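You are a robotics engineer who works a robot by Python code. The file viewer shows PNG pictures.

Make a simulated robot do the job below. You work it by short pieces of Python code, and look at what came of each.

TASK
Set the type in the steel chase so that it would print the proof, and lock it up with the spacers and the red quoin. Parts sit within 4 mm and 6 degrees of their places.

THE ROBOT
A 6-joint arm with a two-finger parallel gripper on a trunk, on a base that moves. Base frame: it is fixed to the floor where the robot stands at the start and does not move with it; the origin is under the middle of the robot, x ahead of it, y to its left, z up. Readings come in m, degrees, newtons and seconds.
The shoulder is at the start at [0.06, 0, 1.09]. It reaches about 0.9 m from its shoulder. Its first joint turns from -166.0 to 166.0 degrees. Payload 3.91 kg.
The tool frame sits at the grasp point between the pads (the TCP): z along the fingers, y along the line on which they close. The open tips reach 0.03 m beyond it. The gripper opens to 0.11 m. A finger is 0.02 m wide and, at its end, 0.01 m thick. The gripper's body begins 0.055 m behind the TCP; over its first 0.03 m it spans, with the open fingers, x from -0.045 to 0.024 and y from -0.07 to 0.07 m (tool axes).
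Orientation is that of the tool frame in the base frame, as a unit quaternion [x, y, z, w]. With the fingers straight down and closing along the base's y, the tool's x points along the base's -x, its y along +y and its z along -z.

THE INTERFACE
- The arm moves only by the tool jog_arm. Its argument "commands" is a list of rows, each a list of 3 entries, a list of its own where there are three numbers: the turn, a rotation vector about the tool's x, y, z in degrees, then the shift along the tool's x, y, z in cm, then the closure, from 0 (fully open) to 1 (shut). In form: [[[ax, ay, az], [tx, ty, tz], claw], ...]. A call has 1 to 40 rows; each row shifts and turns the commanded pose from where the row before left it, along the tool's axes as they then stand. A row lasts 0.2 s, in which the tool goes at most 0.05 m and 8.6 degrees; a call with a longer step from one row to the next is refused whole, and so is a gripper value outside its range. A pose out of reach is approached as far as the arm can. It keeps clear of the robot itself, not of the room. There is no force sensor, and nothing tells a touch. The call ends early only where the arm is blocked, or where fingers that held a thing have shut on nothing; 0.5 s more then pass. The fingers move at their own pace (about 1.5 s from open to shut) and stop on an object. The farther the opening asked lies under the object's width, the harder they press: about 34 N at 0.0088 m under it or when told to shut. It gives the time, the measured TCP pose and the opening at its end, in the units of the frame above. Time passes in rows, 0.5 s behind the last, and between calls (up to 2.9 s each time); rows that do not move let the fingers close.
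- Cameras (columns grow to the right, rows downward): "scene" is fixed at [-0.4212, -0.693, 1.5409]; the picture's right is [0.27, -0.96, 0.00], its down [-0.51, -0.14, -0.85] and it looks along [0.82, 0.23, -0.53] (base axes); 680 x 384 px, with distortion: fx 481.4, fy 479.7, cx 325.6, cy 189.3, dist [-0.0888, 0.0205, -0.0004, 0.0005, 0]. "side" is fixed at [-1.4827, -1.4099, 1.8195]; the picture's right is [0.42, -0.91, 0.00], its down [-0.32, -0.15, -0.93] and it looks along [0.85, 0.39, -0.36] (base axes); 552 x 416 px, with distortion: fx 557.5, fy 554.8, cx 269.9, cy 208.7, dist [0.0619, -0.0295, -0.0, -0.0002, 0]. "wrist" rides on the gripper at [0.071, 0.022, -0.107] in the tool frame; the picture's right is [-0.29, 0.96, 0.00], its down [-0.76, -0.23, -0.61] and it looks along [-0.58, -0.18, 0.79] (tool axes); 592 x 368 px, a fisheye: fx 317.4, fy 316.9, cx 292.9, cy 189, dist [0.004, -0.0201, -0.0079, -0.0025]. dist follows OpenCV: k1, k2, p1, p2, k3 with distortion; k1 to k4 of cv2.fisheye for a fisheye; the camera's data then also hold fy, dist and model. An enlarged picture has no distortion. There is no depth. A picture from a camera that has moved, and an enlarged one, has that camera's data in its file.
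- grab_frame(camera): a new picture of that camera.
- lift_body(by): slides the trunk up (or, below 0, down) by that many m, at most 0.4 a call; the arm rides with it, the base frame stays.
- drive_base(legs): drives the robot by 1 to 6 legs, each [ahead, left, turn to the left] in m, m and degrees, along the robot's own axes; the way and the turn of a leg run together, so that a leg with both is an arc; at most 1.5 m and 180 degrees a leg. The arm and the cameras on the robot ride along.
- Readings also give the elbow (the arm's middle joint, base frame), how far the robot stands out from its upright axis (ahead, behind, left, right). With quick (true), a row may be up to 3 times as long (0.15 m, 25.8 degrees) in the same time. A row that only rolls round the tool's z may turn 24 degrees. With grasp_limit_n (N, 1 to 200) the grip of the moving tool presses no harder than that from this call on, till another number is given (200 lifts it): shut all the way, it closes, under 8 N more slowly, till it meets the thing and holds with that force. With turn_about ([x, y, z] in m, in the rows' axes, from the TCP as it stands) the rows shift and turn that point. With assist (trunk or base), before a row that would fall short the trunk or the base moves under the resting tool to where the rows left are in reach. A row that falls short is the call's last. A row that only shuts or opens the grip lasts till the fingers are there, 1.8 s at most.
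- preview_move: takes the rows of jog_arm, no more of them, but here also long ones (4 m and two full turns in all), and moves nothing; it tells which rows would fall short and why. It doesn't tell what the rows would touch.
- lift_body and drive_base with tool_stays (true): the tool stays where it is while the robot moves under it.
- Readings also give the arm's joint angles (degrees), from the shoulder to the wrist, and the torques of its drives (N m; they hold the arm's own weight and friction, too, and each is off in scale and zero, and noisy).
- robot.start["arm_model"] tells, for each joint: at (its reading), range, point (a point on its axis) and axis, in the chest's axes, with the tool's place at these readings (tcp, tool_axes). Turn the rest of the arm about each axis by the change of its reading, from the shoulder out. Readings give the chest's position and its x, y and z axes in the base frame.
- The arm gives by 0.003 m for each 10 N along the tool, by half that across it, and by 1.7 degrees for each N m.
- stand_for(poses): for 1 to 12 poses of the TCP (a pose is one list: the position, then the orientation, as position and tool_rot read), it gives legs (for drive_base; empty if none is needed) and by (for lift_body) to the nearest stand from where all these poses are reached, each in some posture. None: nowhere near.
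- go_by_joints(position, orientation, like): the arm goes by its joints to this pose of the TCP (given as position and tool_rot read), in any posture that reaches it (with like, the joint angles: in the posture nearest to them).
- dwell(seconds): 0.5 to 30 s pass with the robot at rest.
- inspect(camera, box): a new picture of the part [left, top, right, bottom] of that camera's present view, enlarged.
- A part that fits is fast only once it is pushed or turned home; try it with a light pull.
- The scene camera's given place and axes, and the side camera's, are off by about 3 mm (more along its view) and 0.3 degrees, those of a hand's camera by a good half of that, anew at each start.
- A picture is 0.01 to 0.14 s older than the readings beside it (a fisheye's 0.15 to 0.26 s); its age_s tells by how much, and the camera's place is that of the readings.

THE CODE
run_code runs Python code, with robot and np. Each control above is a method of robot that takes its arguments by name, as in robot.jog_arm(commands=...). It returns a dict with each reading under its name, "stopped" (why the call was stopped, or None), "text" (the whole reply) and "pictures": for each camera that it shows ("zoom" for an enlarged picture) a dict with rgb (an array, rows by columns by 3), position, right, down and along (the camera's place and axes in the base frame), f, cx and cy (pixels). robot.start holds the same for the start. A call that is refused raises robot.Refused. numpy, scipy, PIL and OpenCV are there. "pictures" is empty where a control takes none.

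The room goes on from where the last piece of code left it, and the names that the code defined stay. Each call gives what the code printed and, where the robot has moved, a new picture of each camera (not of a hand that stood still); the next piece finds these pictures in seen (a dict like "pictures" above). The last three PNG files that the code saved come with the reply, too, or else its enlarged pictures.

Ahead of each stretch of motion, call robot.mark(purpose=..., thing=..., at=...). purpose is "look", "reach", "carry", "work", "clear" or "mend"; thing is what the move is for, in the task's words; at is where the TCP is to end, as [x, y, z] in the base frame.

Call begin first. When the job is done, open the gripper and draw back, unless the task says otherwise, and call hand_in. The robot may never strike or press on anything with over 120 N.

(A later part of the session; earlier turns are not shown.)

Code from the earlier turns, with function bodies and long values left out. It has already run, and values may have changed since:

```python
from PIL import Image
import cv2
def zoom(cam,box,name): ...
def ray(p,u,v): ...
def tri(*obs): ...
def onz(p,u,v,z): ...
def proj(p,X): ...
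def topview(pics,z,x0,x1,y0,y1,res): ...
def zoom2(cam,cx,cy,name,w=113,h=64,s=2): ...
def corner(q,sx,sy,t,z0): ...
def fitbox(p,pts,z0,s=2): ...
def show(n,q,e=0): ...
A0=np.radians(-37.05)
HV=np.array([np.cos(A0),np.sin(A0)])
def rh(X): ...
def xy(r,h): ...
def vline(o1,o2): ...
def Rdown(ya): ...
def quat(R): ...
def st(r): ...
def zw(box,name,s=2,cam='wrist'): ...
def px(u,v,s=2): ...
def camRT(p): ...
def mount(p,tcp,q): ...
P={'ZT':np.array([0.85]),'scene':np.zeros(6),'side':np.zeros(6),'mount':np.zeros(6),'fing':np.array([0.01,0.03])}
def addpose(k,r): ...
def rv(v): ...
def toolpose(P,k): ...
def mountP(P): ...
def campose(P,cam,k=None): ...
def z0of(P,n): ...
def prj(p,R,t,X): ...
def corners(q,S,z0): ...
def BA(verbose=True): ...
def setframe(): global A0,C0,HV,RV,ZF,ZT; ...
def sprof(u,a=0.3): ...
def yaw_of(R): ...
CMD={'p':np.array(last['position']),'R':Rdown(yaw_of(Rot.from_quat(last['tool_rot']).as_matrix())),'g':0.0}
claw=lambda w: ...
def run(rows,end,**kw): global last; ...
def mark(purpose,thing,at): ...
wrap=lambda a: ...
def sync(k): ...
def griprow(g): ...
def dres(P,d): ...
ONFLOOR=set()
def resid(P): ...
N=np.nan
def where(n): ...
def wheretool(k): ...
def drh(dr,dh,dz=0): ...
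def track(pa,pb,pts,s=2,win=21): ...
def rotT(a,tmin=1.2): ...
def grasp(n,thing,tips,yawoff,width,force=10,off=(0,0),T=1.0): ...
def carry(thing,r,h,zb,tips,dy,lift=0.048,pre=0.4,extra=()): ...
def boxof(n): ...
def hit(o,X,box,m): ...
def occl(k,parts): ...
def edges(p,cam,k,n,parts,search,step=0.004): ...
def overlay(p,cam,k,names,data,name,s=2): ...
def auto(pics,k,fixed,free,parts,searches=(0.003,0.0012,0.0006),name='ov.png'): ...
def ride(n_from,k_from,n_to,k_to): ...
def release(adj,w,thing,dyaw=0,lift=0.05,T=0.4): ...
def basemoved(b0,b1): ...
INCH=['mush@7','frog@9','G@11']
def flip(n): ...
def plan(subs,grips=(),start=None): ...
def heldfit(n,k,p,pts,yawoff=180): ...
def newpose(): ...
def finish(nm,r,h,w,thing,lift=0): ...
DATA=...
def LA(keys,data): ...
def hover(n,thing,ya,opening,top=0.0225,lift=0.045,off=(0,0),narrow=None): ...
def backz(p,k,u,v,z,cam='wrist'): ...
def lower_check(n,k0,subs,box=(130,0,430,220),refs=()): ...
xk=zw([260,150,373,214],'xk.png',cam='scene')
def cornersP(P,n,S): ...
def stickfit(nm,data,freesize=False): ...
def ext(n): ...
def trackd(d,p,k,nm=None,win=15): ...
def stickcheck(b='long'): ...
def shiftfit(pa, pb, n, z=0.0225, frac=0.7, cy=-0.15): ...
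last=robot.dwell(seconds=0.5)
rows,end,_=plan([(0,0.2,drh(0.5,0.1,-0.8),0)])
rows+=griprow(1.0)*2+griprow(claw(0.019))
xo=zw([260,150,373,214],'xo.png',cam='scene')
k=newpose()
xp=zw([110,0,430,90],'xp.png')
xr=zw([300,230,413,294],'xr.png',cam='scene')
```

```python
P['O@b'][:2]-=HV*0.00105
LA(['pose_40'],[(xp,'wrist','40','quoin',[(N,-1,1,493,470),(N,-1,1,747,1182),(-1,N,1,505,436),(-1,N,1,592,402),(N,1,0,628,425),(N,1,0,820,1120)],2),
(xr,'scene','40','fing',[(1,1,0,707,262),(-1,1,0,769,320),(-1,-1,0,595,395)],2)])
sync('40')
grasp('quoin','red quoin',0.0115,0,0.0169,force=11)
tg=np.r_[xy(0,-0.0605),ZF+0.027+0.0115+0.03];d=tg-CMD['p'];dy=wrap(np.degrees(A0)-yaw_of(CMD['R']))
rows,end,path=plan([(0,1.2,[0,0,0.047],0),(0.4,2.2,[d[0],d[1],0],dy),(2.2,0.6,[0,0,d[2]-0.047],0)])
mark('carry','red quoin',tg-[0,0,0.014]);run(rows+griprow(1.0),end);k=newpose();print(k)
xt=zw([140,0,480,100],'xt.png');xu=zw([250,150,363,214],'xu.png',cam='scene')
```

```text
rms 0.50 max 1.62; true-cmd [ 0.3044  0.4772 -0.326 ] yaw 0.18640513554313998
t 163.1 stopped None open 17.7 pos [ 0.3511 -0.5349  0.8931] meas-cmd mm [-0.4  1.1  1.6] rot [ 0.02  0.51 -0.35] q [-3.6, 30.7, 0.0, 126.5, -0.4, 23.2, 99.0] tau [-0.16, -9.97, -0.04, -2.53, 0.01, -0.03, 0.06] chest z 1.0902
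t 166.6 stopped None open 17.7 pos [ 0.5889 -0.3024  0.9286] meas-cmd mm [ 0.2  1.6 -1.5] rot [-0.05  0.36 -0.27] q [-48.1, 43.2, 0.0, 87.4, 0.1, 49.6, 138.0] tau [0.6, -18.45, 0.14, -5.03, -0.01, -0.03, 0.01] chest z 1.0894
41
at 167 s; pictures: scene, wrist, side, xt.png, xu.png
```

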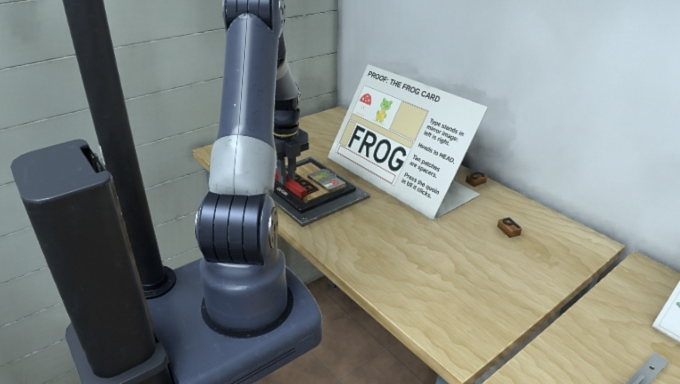

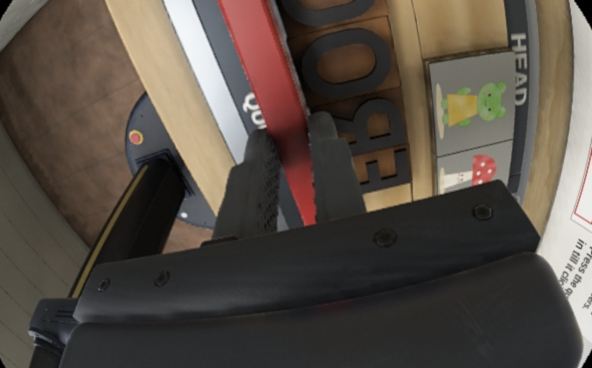

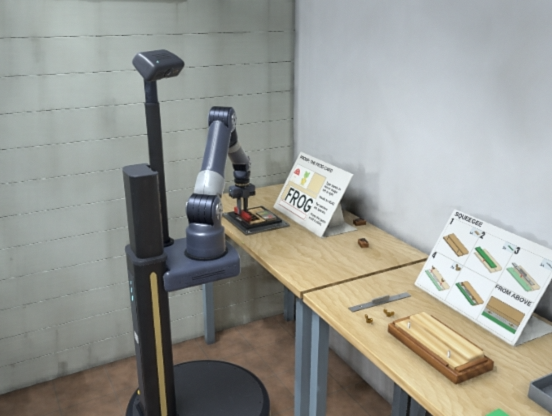

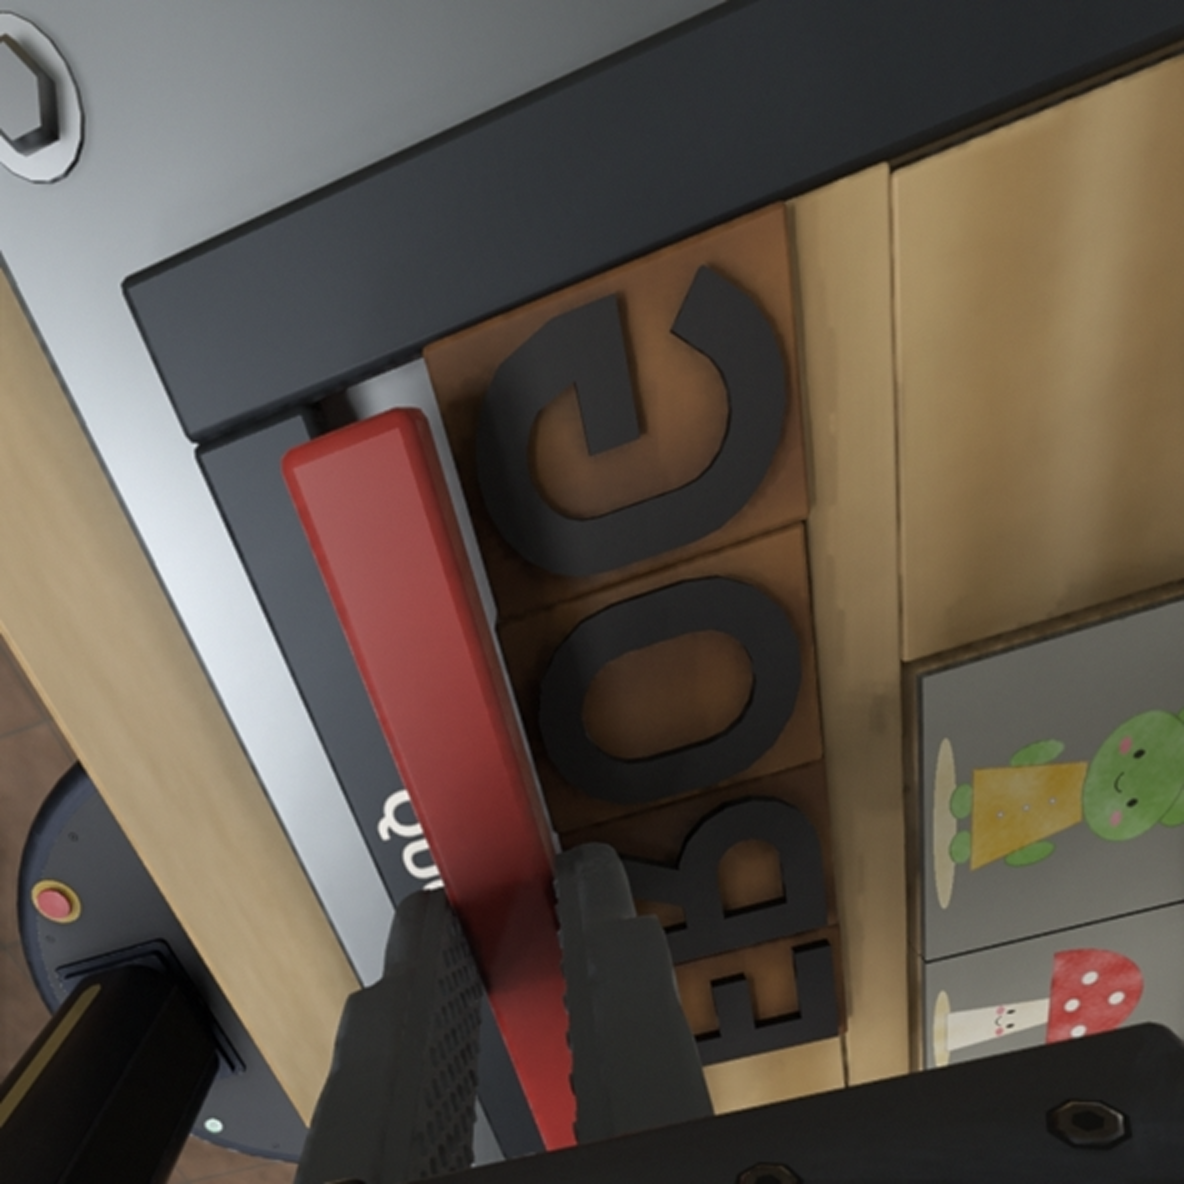

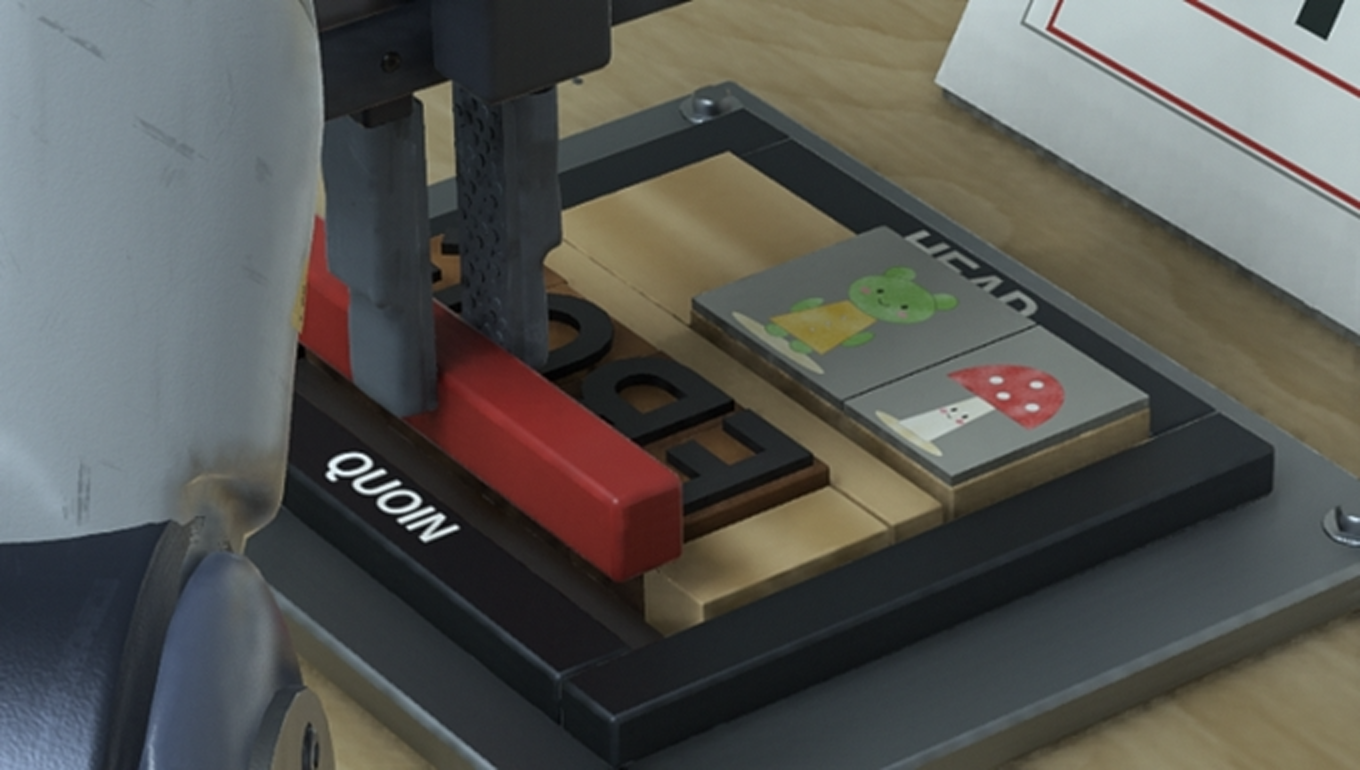

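```python
P['quoin'][3:]=[0.1497,0.0176,0.0202]
man=[(xt,'wrist','41','outer',[(-1,-1,1,120,280),(-1,N,1,727,2),(N,-1,1,397,905)],2),
(xt,'wrist','41','frog@c',[(-1,-1,1,920,674),(1,-1,1,924,959)],2),(xt,'wrist','41','G@11',[(-1,-1,1,421,347),(-1,1,1,785,200),(1,1,1,807,518)],2),
(xt,'wrist','41','square@25',[(-1,-1,1,890,172),(1,-1,1,903,660)],2),(xt,'wrist','41','F@21',[(1,1,1,845,1032)],2),
(xu,'scene','41','fing',[(-1,-1,0,438,409)],2)]
n0=len(DATA);LA(['pose_41'],man);del DATA[n0:];wheretool('41');print(rh(CMD['p'])*1e3)
P['quoin@41']=np.r_[xy(0,-0.06),A0,ZF+0.026]
QW=[(N,-1,1,285,478),(N,-1,1,444,888),(N,-1,1,547,1148),(-1,N,1,296,446),(-1,N,1,392,409),(N,1,0,432,440),(N,1,0,551,850)]
stickfit('quoin@41',[(xt,'wrist','41','quoin@41',QW,2),(xu,'scene','41','quoin@41',[(1,-1,1,620,502),(1,1,1,684,477),(1,-1,0,620,586),(1,1,0,684,557),(N,-1,0,412,425),(N,-1,0,304,343),(N,1,1,545,377)],2)])
ext('quoin@41')
LA(['O@b','small@30','long@f'],[(xt,'wrist','41','O@b',[(-1,-1,1,495,626),(-1,1,1,803,523),(1,1,1,822,758)],2),(xo,'scene','41','small@30',[(-1,-1,1,524,559),(-1,1,1,709,486),(1,1,1,768,527),(1,-1,1,582,604)],2),
(xt,'wrist','41','long@f',[(-1,-1,1,789,201),(-1,1,1,888,162)],2),(xo,'scene','41','long@f',[(1,-1,1,771,526),(1,1,1,822,506)],2)]);del DATA[n0:]
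for n in INCH:ext(n)
```

```text
rms 1.27 max 3.73; tips r,h [ -0.9 -60.6] over floor 37.4 yaw -0.24
[ -0.    -60.5   930.105]
res [ 1.4  0.   1.1  0.   2.6  0.  -0.1  0.  -0.5  0.  -2.3  0.  -2.6  0.  -2.7  1.3  2.  -0.5 -0.4 -0.6  3.8  0.8  1.3  0.   0.9  0.  -2.7  0.   0.
  0.   0. ]
quoin@41 r,h [  0.4 -60.7] yaw -0.22 bottom over floor 25.2
right end higher by -0.1787159438327577 size [149.7  17.6  20.2]
quoin@41 r -74.5..75.3  h -69.8..-51.6
rms 0.78 max 3.04; mush@b r 41.0..80.8  h 14.2..69.8
frog@c r -16.9..40.7  h 14.0..69.5
G@11 r -80.3..-44.9  h -50.3..-1.0
O@b r -43.9..-6.6  h -51.2..-1.8
R@17 r -6.6..28.2  h -50.9..-1.3
F@21 r 28.7..57.5  h -50.9..-1.3
square@25 r -78.9..-17.3  h 14.1..69.4
small@30 r 57.1..78.6  h -51.3..-1.8
long@f r -80.2..78.9  h -1.2..14.0
at 167 s; pictures: none, as the robot has not moved
```

```python
rows,end,_=plan([(0,0.4,drh(-0.3,-1.3),0.22),(0.2,0.8,drh(0,0,-11.4),0),(0.9,0.5,drh(0,2.8),0)]);run(rows+griprow(1.0)*2,end);k=newpose();print(k)
xv=zw([140,0,480,100],'xv.png');xw=zw([250,150,363,214],'xw.png',cam='scene')
```

```text
t 168.5 stopped None open 17.7 pos [ 0.5915 -0.3029  0.9192] meas-cmd mm [1.4 1.7 0.5] rot [ 0.1   0.56 -0.34] q [-47.9, 44.6, 0.0, 87.2, 0.2, 48.6, 137.7] tau [1.02, -17.91, 0.19, -6.03, -0.12, -0.35, 0.0] chest z 1.0894
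42
at 169 s; pictures: scene, wrist, side, xv.png, xw.png
```

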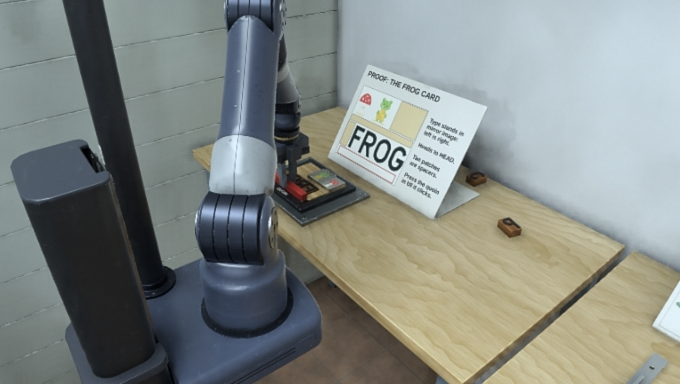

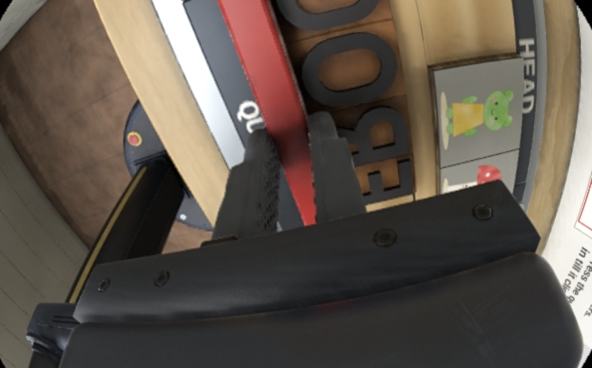

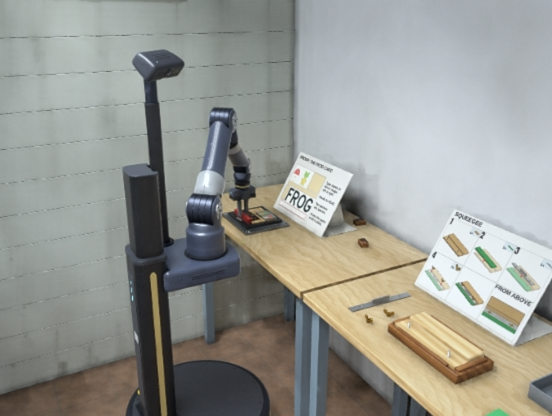

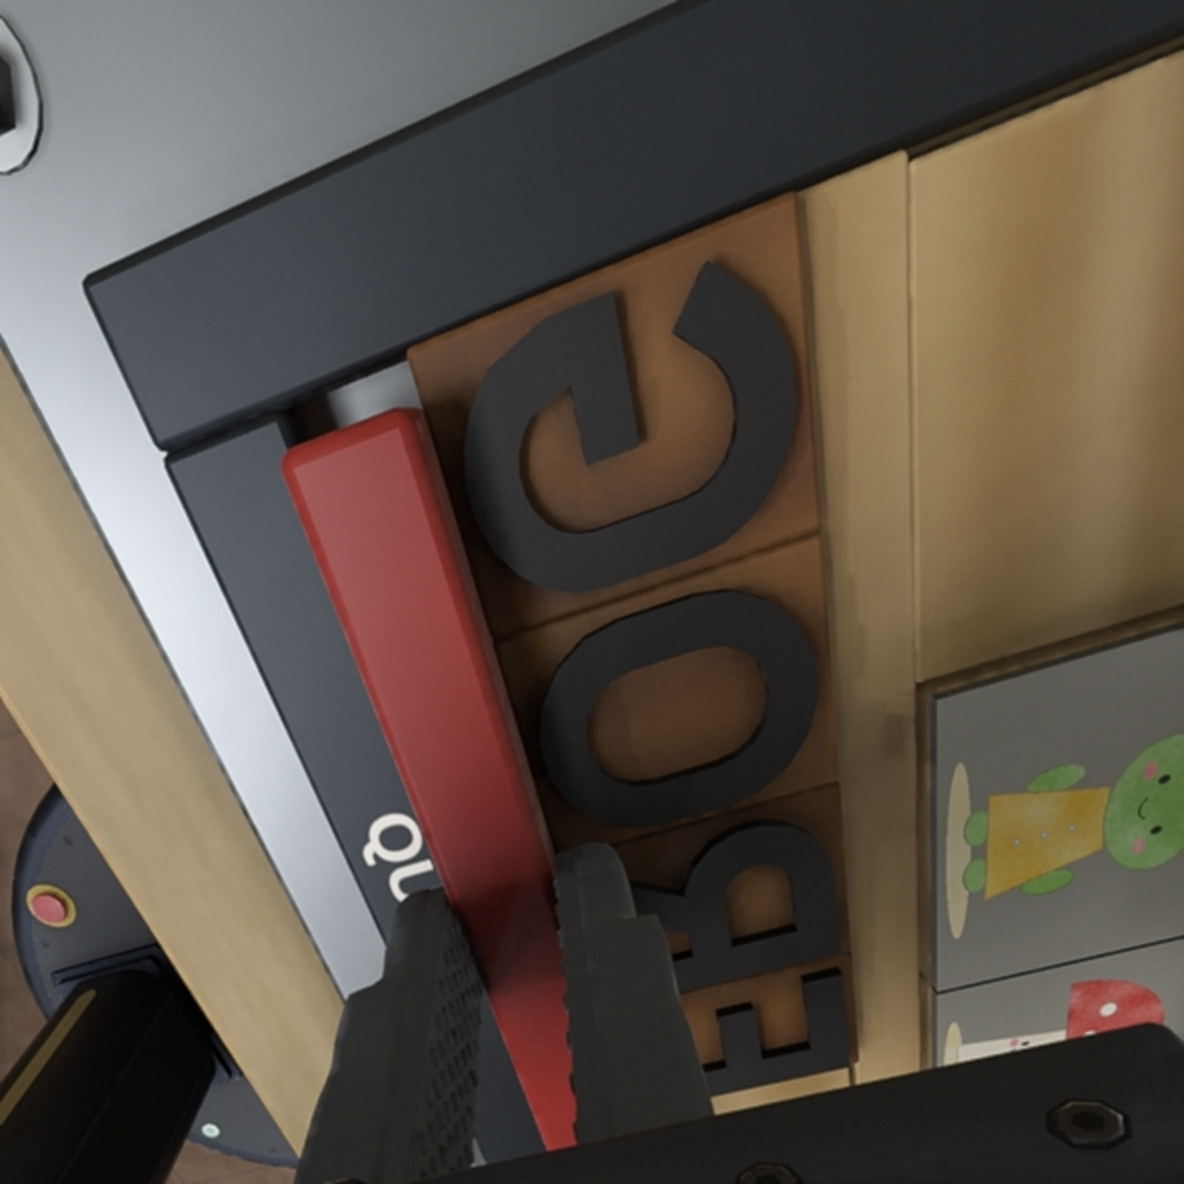

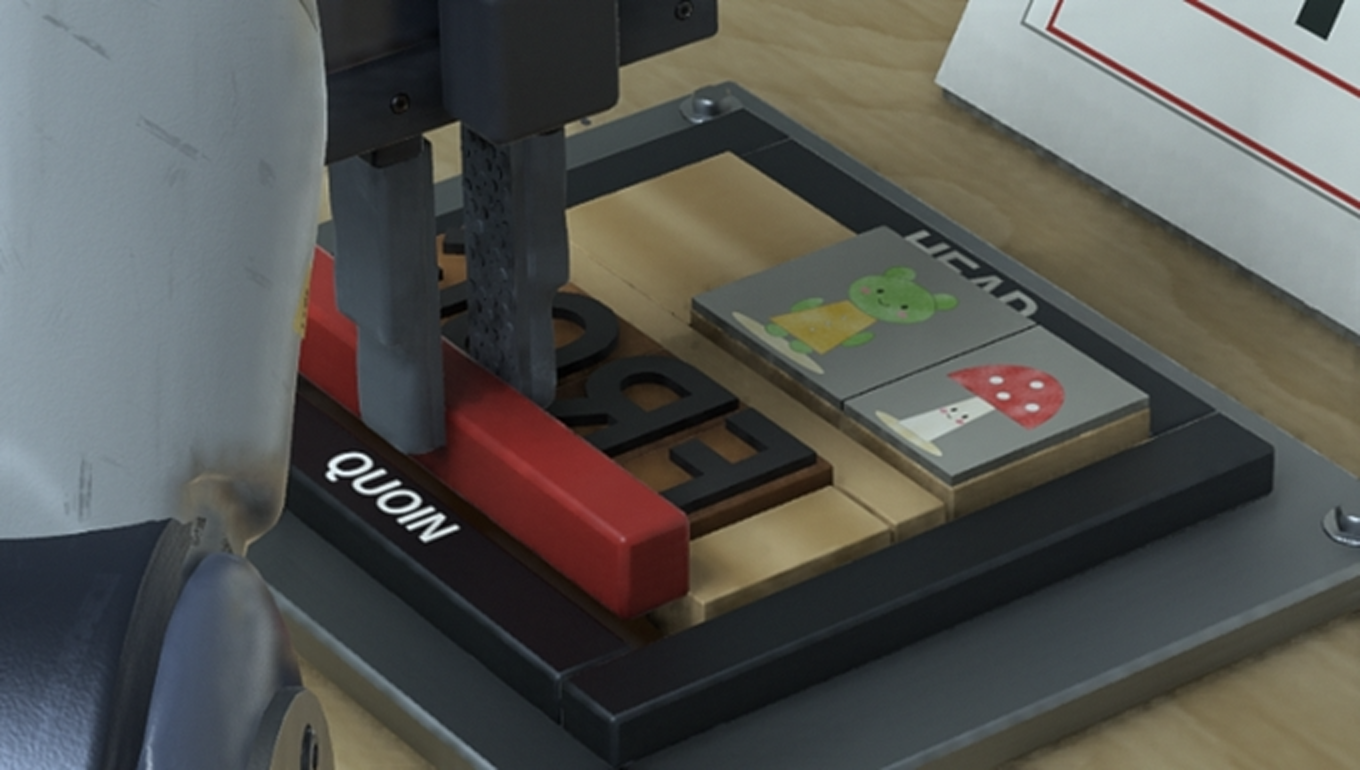

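```python
man=[(xv,'wrist','42','outer',[(-1,-1,1,81,277),(-1,N,1,676,2),(N,-1,1,385,940)],2),
(xv,'wrist','42','frog@c',[(-1,-1,1,935,698),(1,-1,1,937,991)],2),
(xv,'wrist','42','square@25',[(-1,-1,1,909,160),(1,-1,1,917,683)],2),
(xw,'scene','42','fing',[(-1,-1,0,446,445)],2)]
n0=len(DATA);LA(['pose_42'],man);wheretool('42');print(rh(CMD['p'])*1e3)
ride('quoin@41','41','quoin@42','42');where('quoin@42')
stickfit('quoin@42',[(xv,'wrist','42','quoin@42',QW[:5],2),(xw,'scene','42','quoin@42',[(1,-1,1,627,540),(1,1,1,691,514),(1,-1,0,626,623),(1,1,0,691,593),(N,-1,0,420,461),(N,-1,0,303,373),(N,1,1,555,419)],2)])
ext('quoin@42')
LA(['small@30','G@11','O@b','F@21','R@17'],[(xw,'scene','42','small@30',[(-1,1,1,832,486),(1,1,1,891,526),(1,-1,1,704,603)],2),(xv,'wrist','42','G@11',[(-1,-1,1,405,350),(-1,1,1,797,191),(1,1,1,820,531)],2),
(xv,'wrist','42','O@b',[(-1,1,1,820,535),(1,1,1,838,781),(-1,-1,1,497,641)],2),(xv,'wrist','42','R@17',[(-1,1,1,838,785),(1,1,1,851,953),(1,N,1,685,994)],2),(xv,'wrist','42','F@21',[(-1,1,1,851,956),(1,1,1,859,1061),(-1,N,1,685,996)],2)]);del DATA[n0:]
for n in INCH:ext(n)
```

```text
rms 0.92 max 1.79; tips r,h [ -1.  -58.9] over floor 27.1 yaw -0.21
[ -0.3   -59.    918.705]
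quoin@42 r,h [  0.2 -59.1] yaw -0.19 bottom over floor 14.8
res [-0.5  0.   0.8  0.   3.3  0.  -0.4  0.  -0.5  0.  -2.6  0.8  1.9 -0.1  0.6 -0.8  3.7  1.4  1.5  0.   0.1  0.  -4.8  0.   0.   0.   0. ]
quoin@42 r,h [  0.2 -58.9] yaw -0.35 bottom over floor 15.0
right end higher by 0.3648900509442602 size [149.7  17.6  20.2]
quoin@42 r -74.7..75.1  h -68.2..-49.7
rms 0.69 max 2.57; mush@b r 41.0..80.8  h 14.2..69.8
frog@c r -16.9..40.7  h 14.0..69.5
G@11 r -80.1..-44.5  h -49.9..-0.5
O@b r -43.9..-6.4  h -49.8..-0.3
R@17 r -5.5..29.3  h -49.9..-0.3
F@21 r 29.8..58.7  h -49.8..-0.1
square@25 r -78.9..-17.3  h 14.1..69.4
small@30 r 57.3..78.7  h -50.8..-1.3
long@f r -80.2..78.9  h -1.2..14.0
at 169 s; pictures: none, as the robot has not moved
```

```python
rows,end,_=plan([(0,0.4,drh(0,-1.0),0.2),(0.2,0.4,drh(0,0,-2.7),0)]);run(rows+griprow(1.0),end)
xx=zw([250,150,363,214],'xx.png',cam='scene')
if last['joint torques'][1]<-16.5:
    end=dict(CMD);end['g']=claw(0.023);run(griprow(end['g'])*2,end);k=newpose();print(k)
    xy_=zw([140,0,480,100],'xy.png');xz=zw([250,150,363,214],'xz.png',cam='scene')
```

```text
t 169.4 stopped None open 17.7 pos [ 0.5908 -0.3026  0.915 ] meas-cmd mm [ 1.5  1.4 -1. ] rot [-0.    0.51 -0.13] q [-48.0, 45.0, 0.0, 87.2, 0.2, 48.3, 137.4] tau [0.44, -18.3, 0.19, -4.52, -0.05, -0.05, 0.0] chest z 1.0894
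t 170.2 stopped None open 22.7 pos [ 0.5908 -0.3024  0.9153] meas-cmd mm [ 1.5  1.6 -0.7] rot [-0.05  0.61 -0.18] q [-48.0, 45.0, 0.0, 87.2, 0.1, 48.4, 137.4] tau [0.41, -17.7, -0.01, -4.89, 0.01, 0.04, 0.01] chest z 1.0894
43
at 170 s; pictures: scene, wrist, side, xx.png, xy.png, xz.png
```

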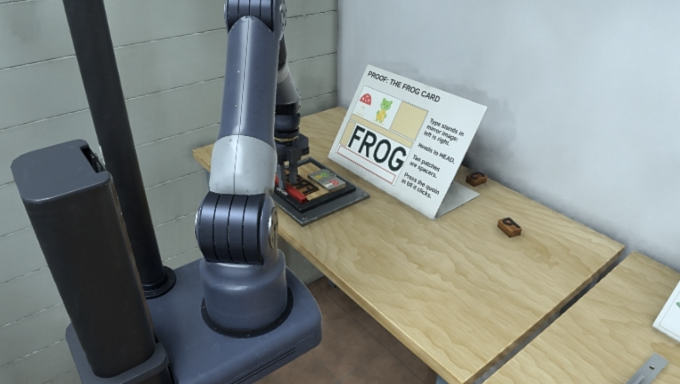

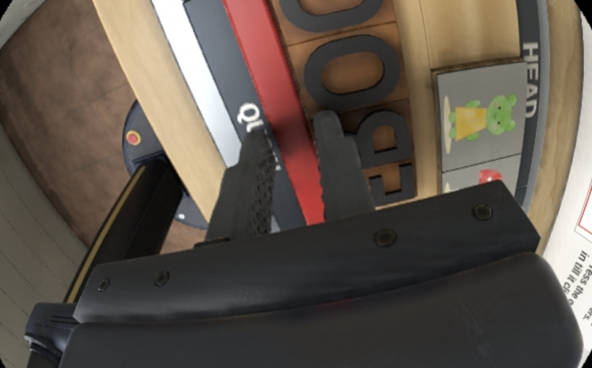

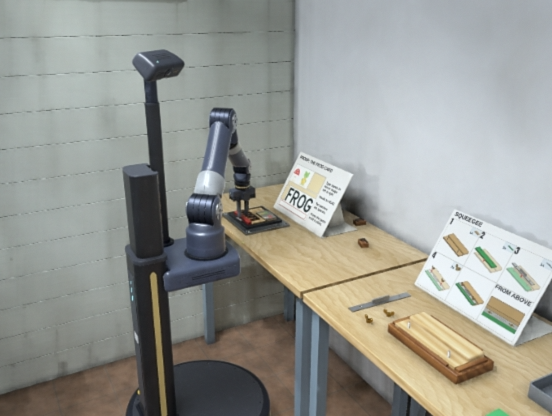

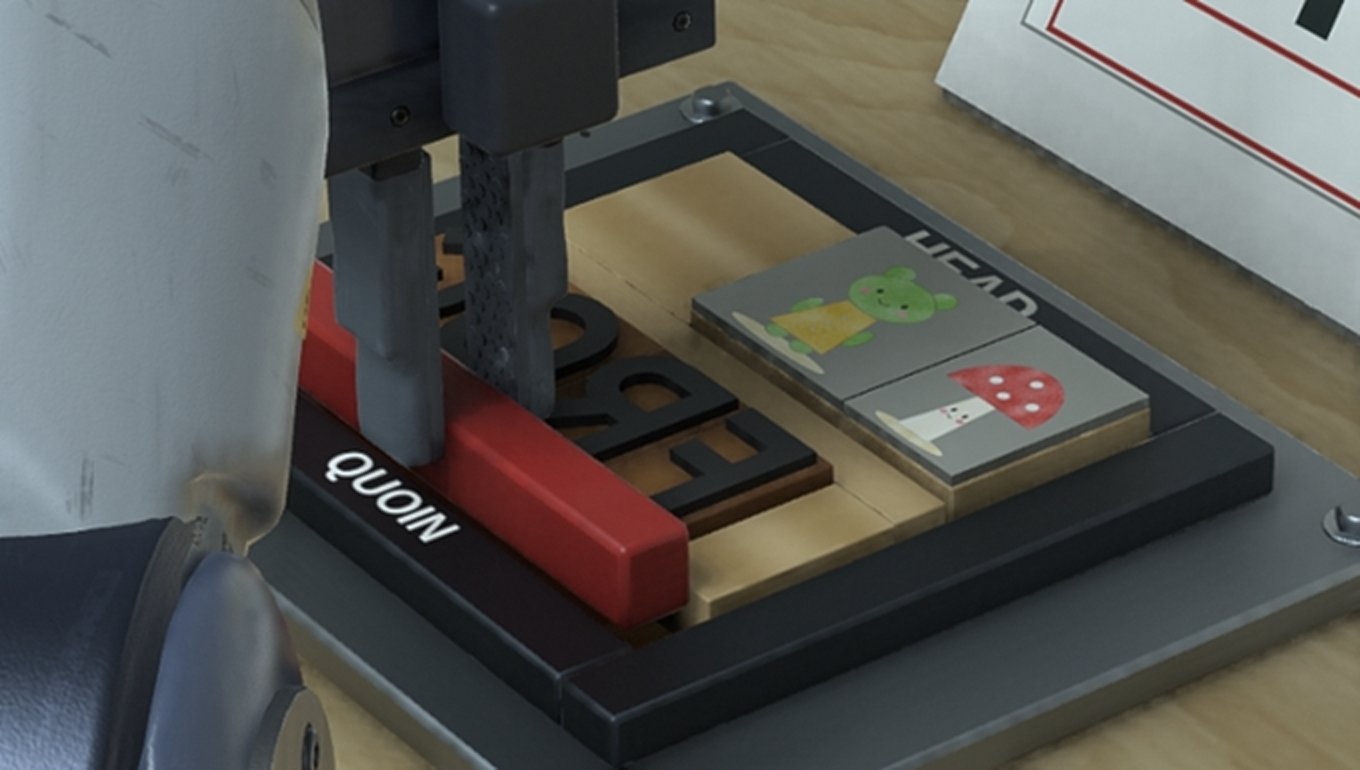

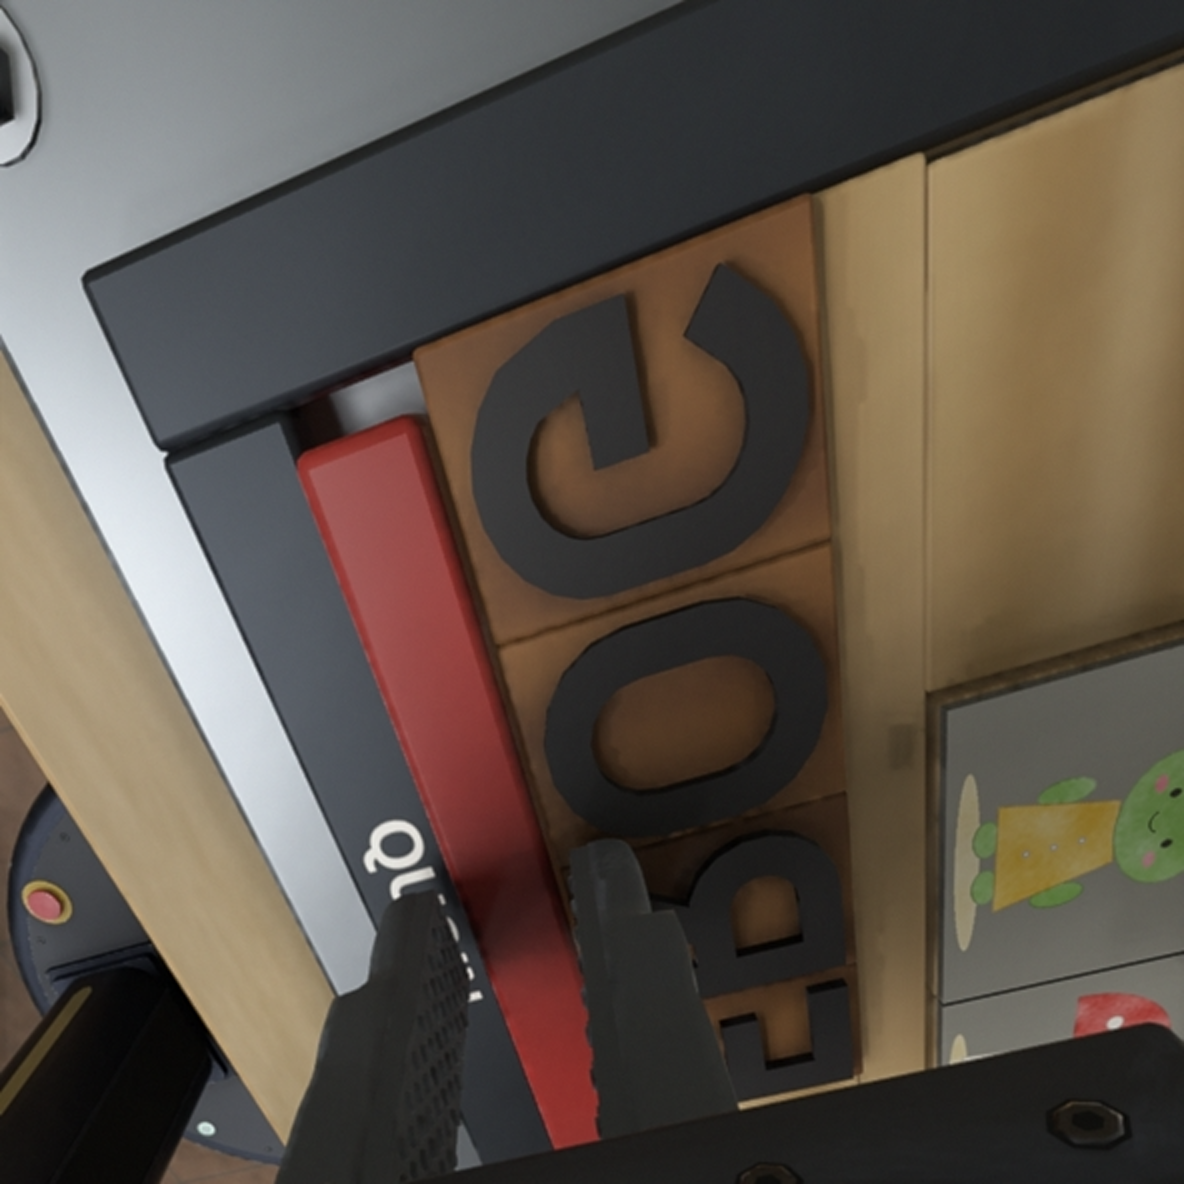

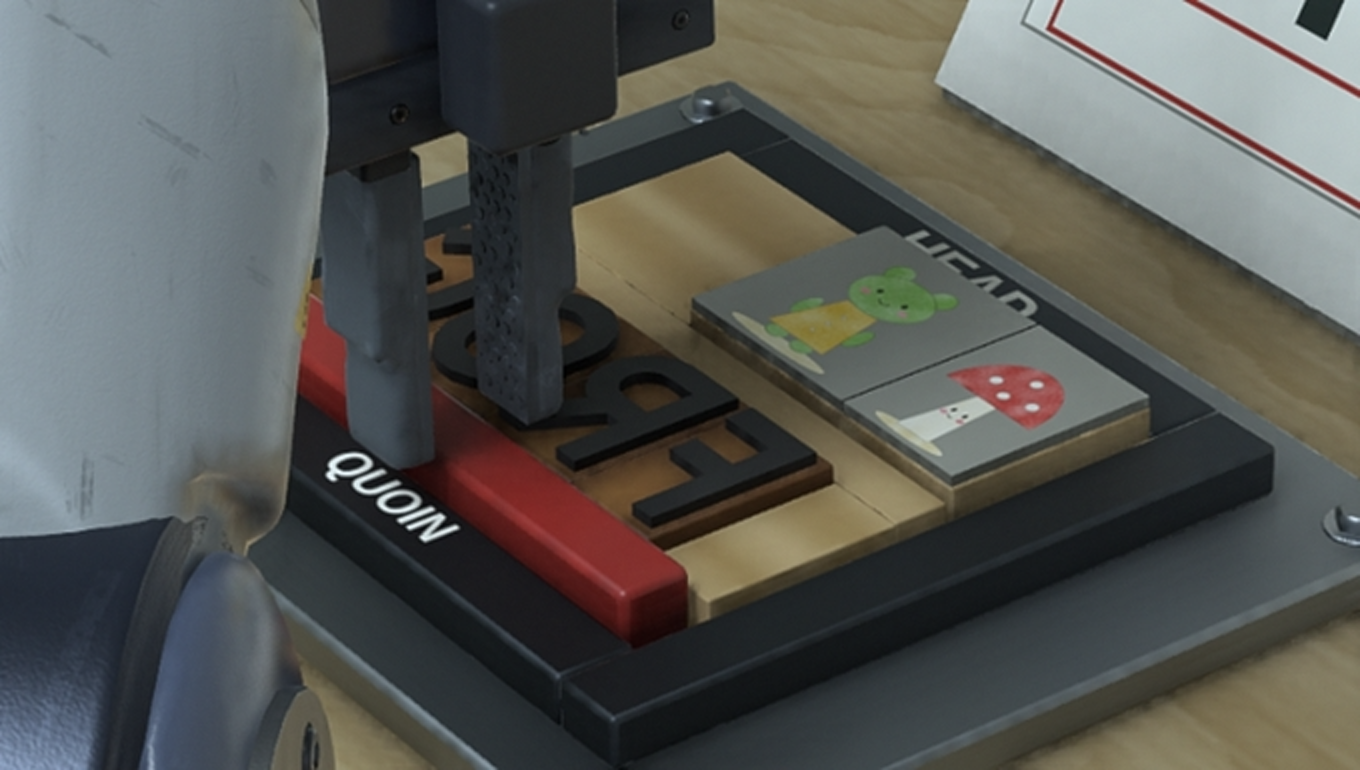

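```python
man=[(xy_,'wrist','43','outer',[(-1,-1,1,80,273),(-1,N,1,682,2),(N,-1,1,377,932)],2),
(xy_,'wrist','43','frog@c',[(-1,-1,1,945,708),(1,-1,1,943,1003)],2),
(xy_,'wrist','43','square@25',[(-1,-1,1,926,162),(1,-1,1,926,692)],2),
(xz,'scene','43','fing',[(-1,-1,0,435,460),(-1,1,0,528,426),(1,1,0,478,390)],2)]
n0=len(DATA);LA(['pose_43'],man);del DATA[n0:];wheretool('43');print(rh(CMD['p'])*1e3)
P['quoin@43']=P['quoin@42'].copy()
stickfit('quoin@43',[(xy_,'wrist','43','quoin@43',[(N,-1,1,302,480),(N,-1,1,453,880),(N,-1,1,554,1146),(-1,N,1,311,449),(-1,N,1,400,416)],2),(xz,'scene','43','quoin@43',[(1,-1,1,625,597),(1,1,1,690,571),(N,1,1,555,472)],2)])
ext('quoin@43')
R,t=toolpose(P,'43');tip=rh(t+R[:,2]*0.03)*1e3;tz=tip[2]-ZF*1e3;qtop=(P['quoin@43'][3]-ZF)*1e3+20.2;print(tz,qtop)
mark('work','red quoin',np.r_[xy(0,-0.063),ZF+0.0202+0.03])
rows,end,_=plan([(0,0.4,drh(-tip[0],-63.0-tip[1],1.0),0)],[(0,1.0)]);rows+=griprow(1.0)*2
r2,end,_=plan([(0,1.2,drh(0,0,-(tz+1.0-20.2)-6.5),0)],start=end)
run(rows+r2+griprow(1.0),end);k=newpose()
ya_=zw([140,0,480,100],'ya.png');yb=zw([250,150,363,214],'yb.png',cam='scene')
```

```text
rms 1.02 max 2.42; tips r,h [ -1.5 -59.3] over floor 23.9 yaw 0.15
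[ -0.3   -60.    916.005]
res [-0.3  0.   0.5  0.   1.5  0.   0.3  0.  -0.9  0.  -0.1  0.9  2.7 -0.6  0.   0.   0.   0.   0. ]
quoin@43 r,h [  0.3 -60. ] yaw 0.22 bottom over floor -0.0
right end higher by 2.515267321500756 size [149.7  17.6  20.2]
quoin@43 r -74.6..75.2  h -69.1..-51.0
23.944969543785078 20.161798423854684
t 172.5 stopped None open 0.1 pos [ 0.5873 -0.3015  0.9122] meas-cmd mm [1.9 1.5 6.4] rot [-0.1  -0.05 -0.03] q [-48.3, 44.9, 0.0, 88.1, 0.0, 47.1, 137.8] tau [-0.11, -9.2, 0.05, -1.77, 0.18, -0.56, 0.02] chest z 1.0911
at 173 s; pictures: scene, wrist, side, ya.png, yb.png
```

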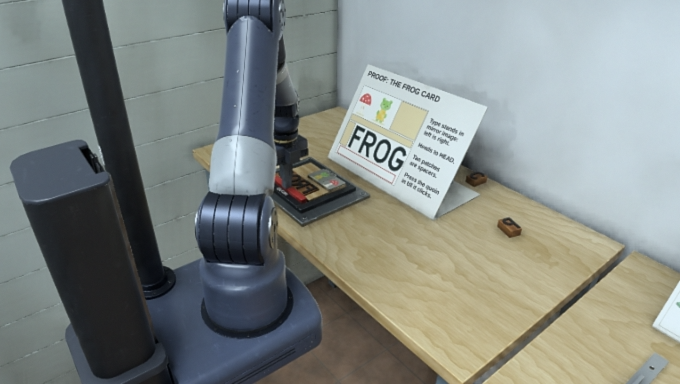

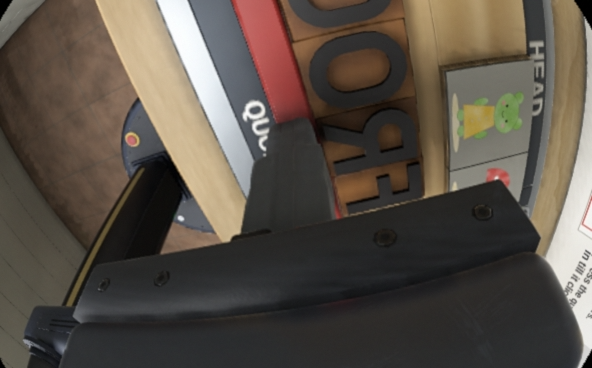

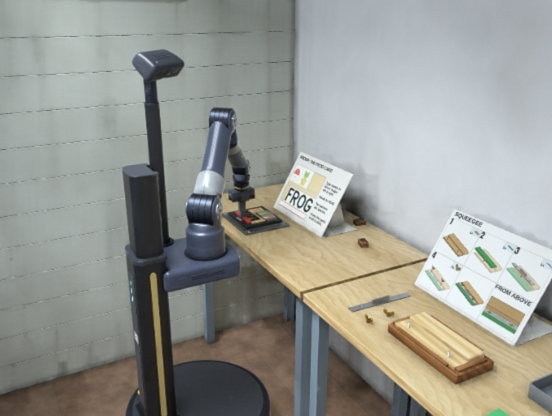

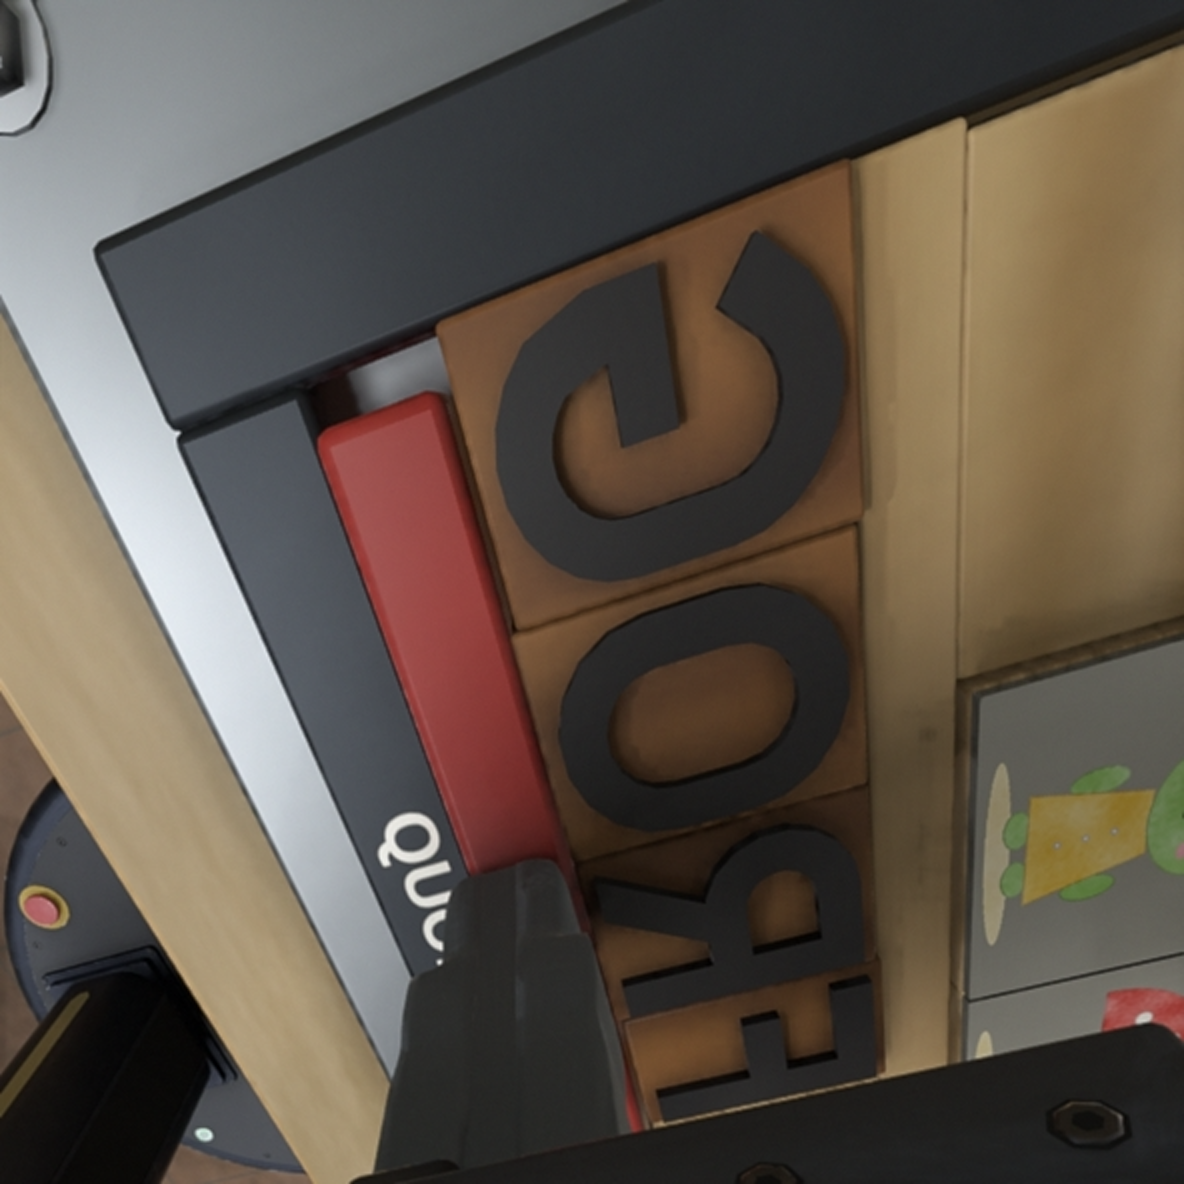

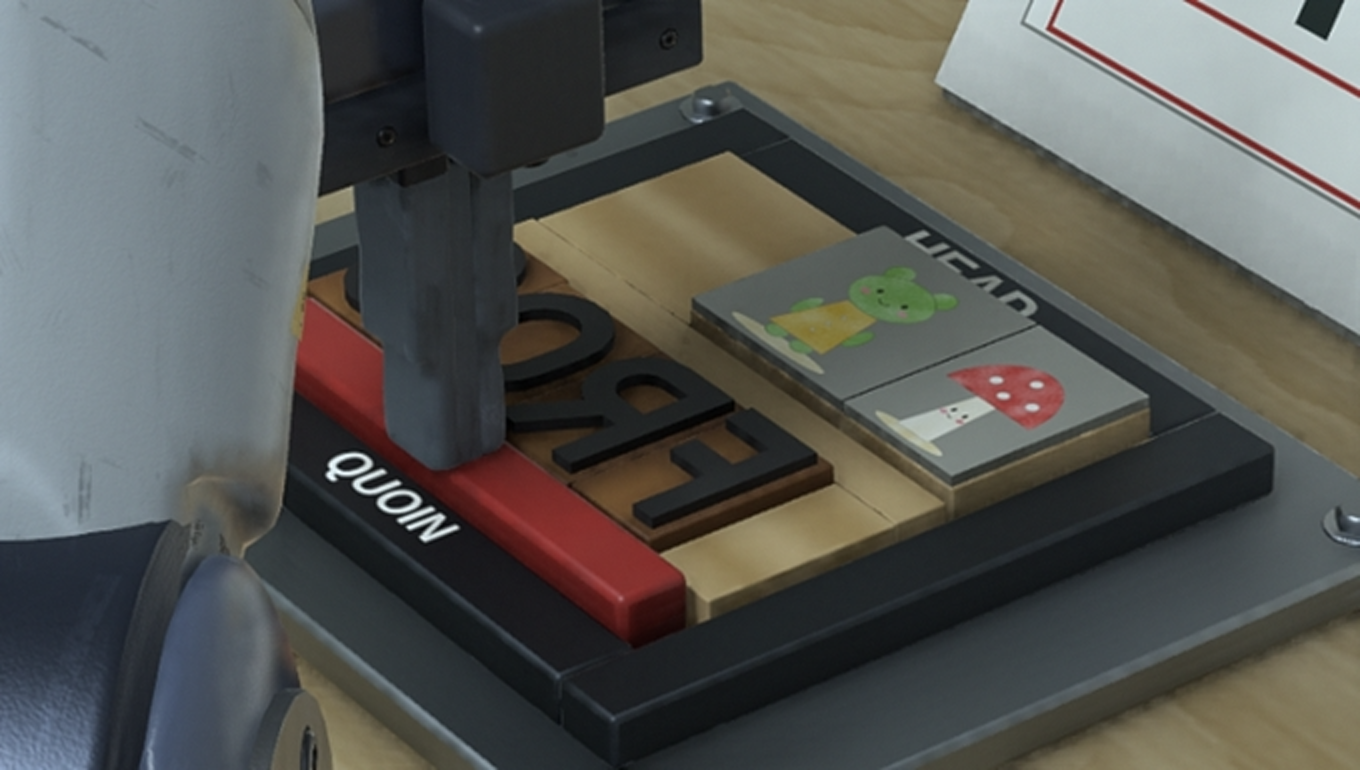

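```python
rows,end,_=plan([(0,0.8,drh(0,0,-5.5),0)]);run(rows+griprow(1.0),end);k=newpose()
yc=zw([250,150,363,214],None,cam='scene')
def crop(p,b=(560,520,760,680),s=3): 
    a=p['rgb'][b[1]//2:b[3]//2,b[0]//2:b[2]//2];return cv2.resize(a,None,fx=s,fy=s,interpolation=cv2.INTER_CUBIC)
def redtop(p):
    a=p['rgb'].astype(float);m=np.clip(((a[...,0]-a[...,1])/(a[...,0]+a[...,1]+20)-0.2)/0.15,0,1)
    return round(m[270:298,335:341].sum(0).mean(),2),round(m[294:308,335:352].sum(1).mean(),2)
for p in(xz,yb,yc):print(redtop(p))
print(track(xz,yb,[(626,600)],win=11),track(yb,yc,[(624,603)],win=11))
Image.fromarray(np.hstack([crop(p,s=4) for p in(xz,yb,yc)])).save('cmp.png')
```

```text
t 173.6 stopped None open 0.1 pos [ 0.5873 -0.3015  0.9121] meas-cmd mm [ 1.9  1.5 11.8] rot [-0.2  -0.1  -0.03] q [-48.3, 45.0, 0.0, 88.0, -0.1, 47.0, 137.9] tau [-0.12, -2.84, 0.06, 0.24, 0.21, -1.02, 0.04] chest z 1.0913
(np.float64(16.59), np.float64(7.57))
(np.float64(13.16), np.float64(6.82))
(np.float64(13.06), np.float64(6.68))
[[-1.5032  5.5588]] [[-0.0591 -0.0185]]
at 174 s; pictures: scene, wrist, side, cmp.png
```

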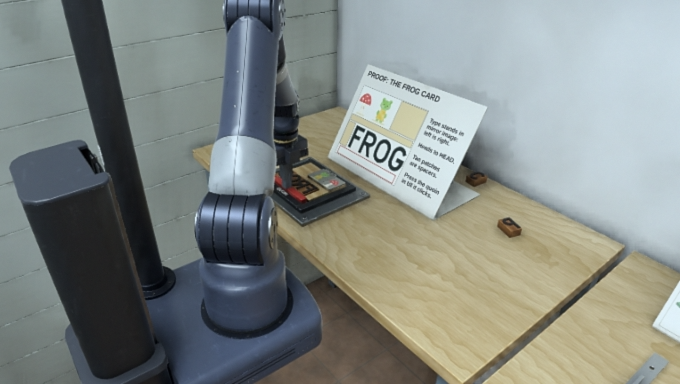

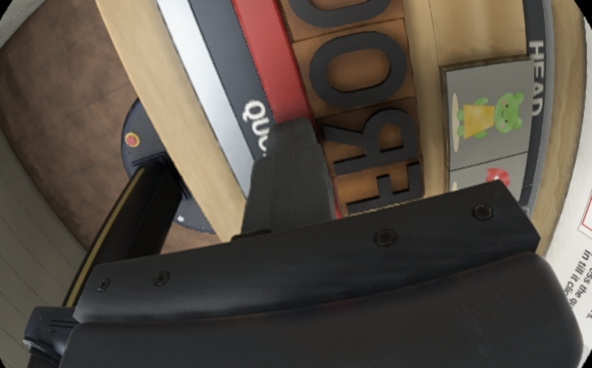

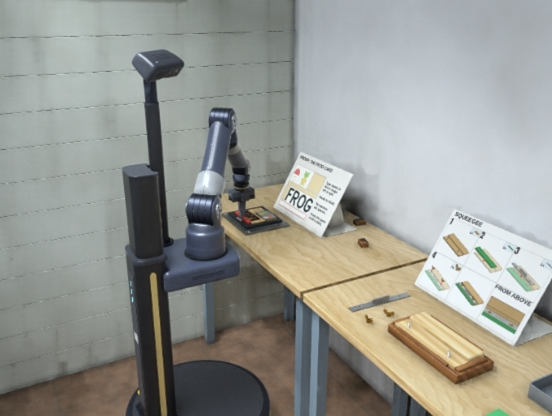

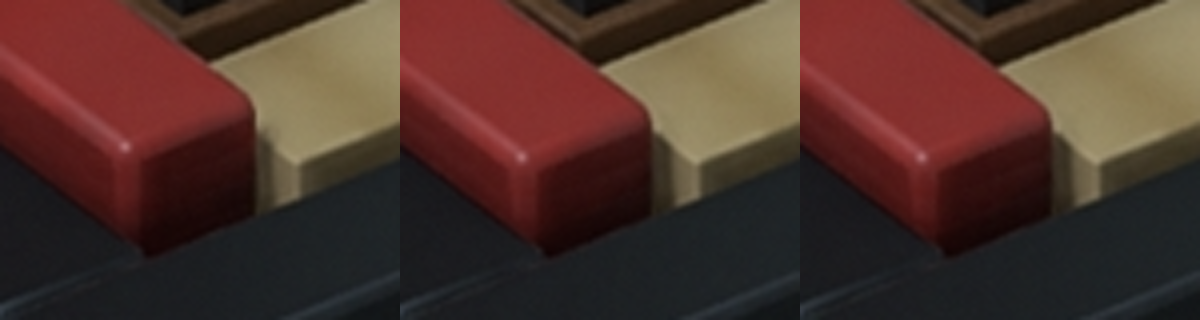

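```python
tg=np.r_[xy(0.072,-0.061),ZF+0.017+0.03];d=(rh(tg)-rh(CMD['p']))*1e3;print(d)
mark('work','red quoin',tg)
rows,end,path=plan([(0,0.8,drh(0,0,21),0),(0.7,1.0,drh(d[0],d[1]),0),(1.7,0.7,drh(0,0,d[2]-21),0)],[(0.8,claw(0.026))])
run(rows+griprow(end['g']),end);k=newpose()
yd=zw([250,150,363,214],'yd.png',cam='scene');ye=zw([200,30,420,190],'ye.png')
```

```text
[70.8091  2.7391  8.345 ]
t 176.3 stopped None open 26.2 pos [ 0.5462 -0.3598  0.9073] meas-cmd mm [ 1.4  1.2 -1.3] rot [-0.15  0.56 -0.13] q [-41.5, 40.6, 0.0, 98.1, -0.2, 41.7, 131.1] tau [0.2, -15.96, -0.03, -4.0, -0.05, -0.03, 0.06] chest z 1.0909
at 176 s; pictures: scene, wrist, side, yd.png, ye.png
```

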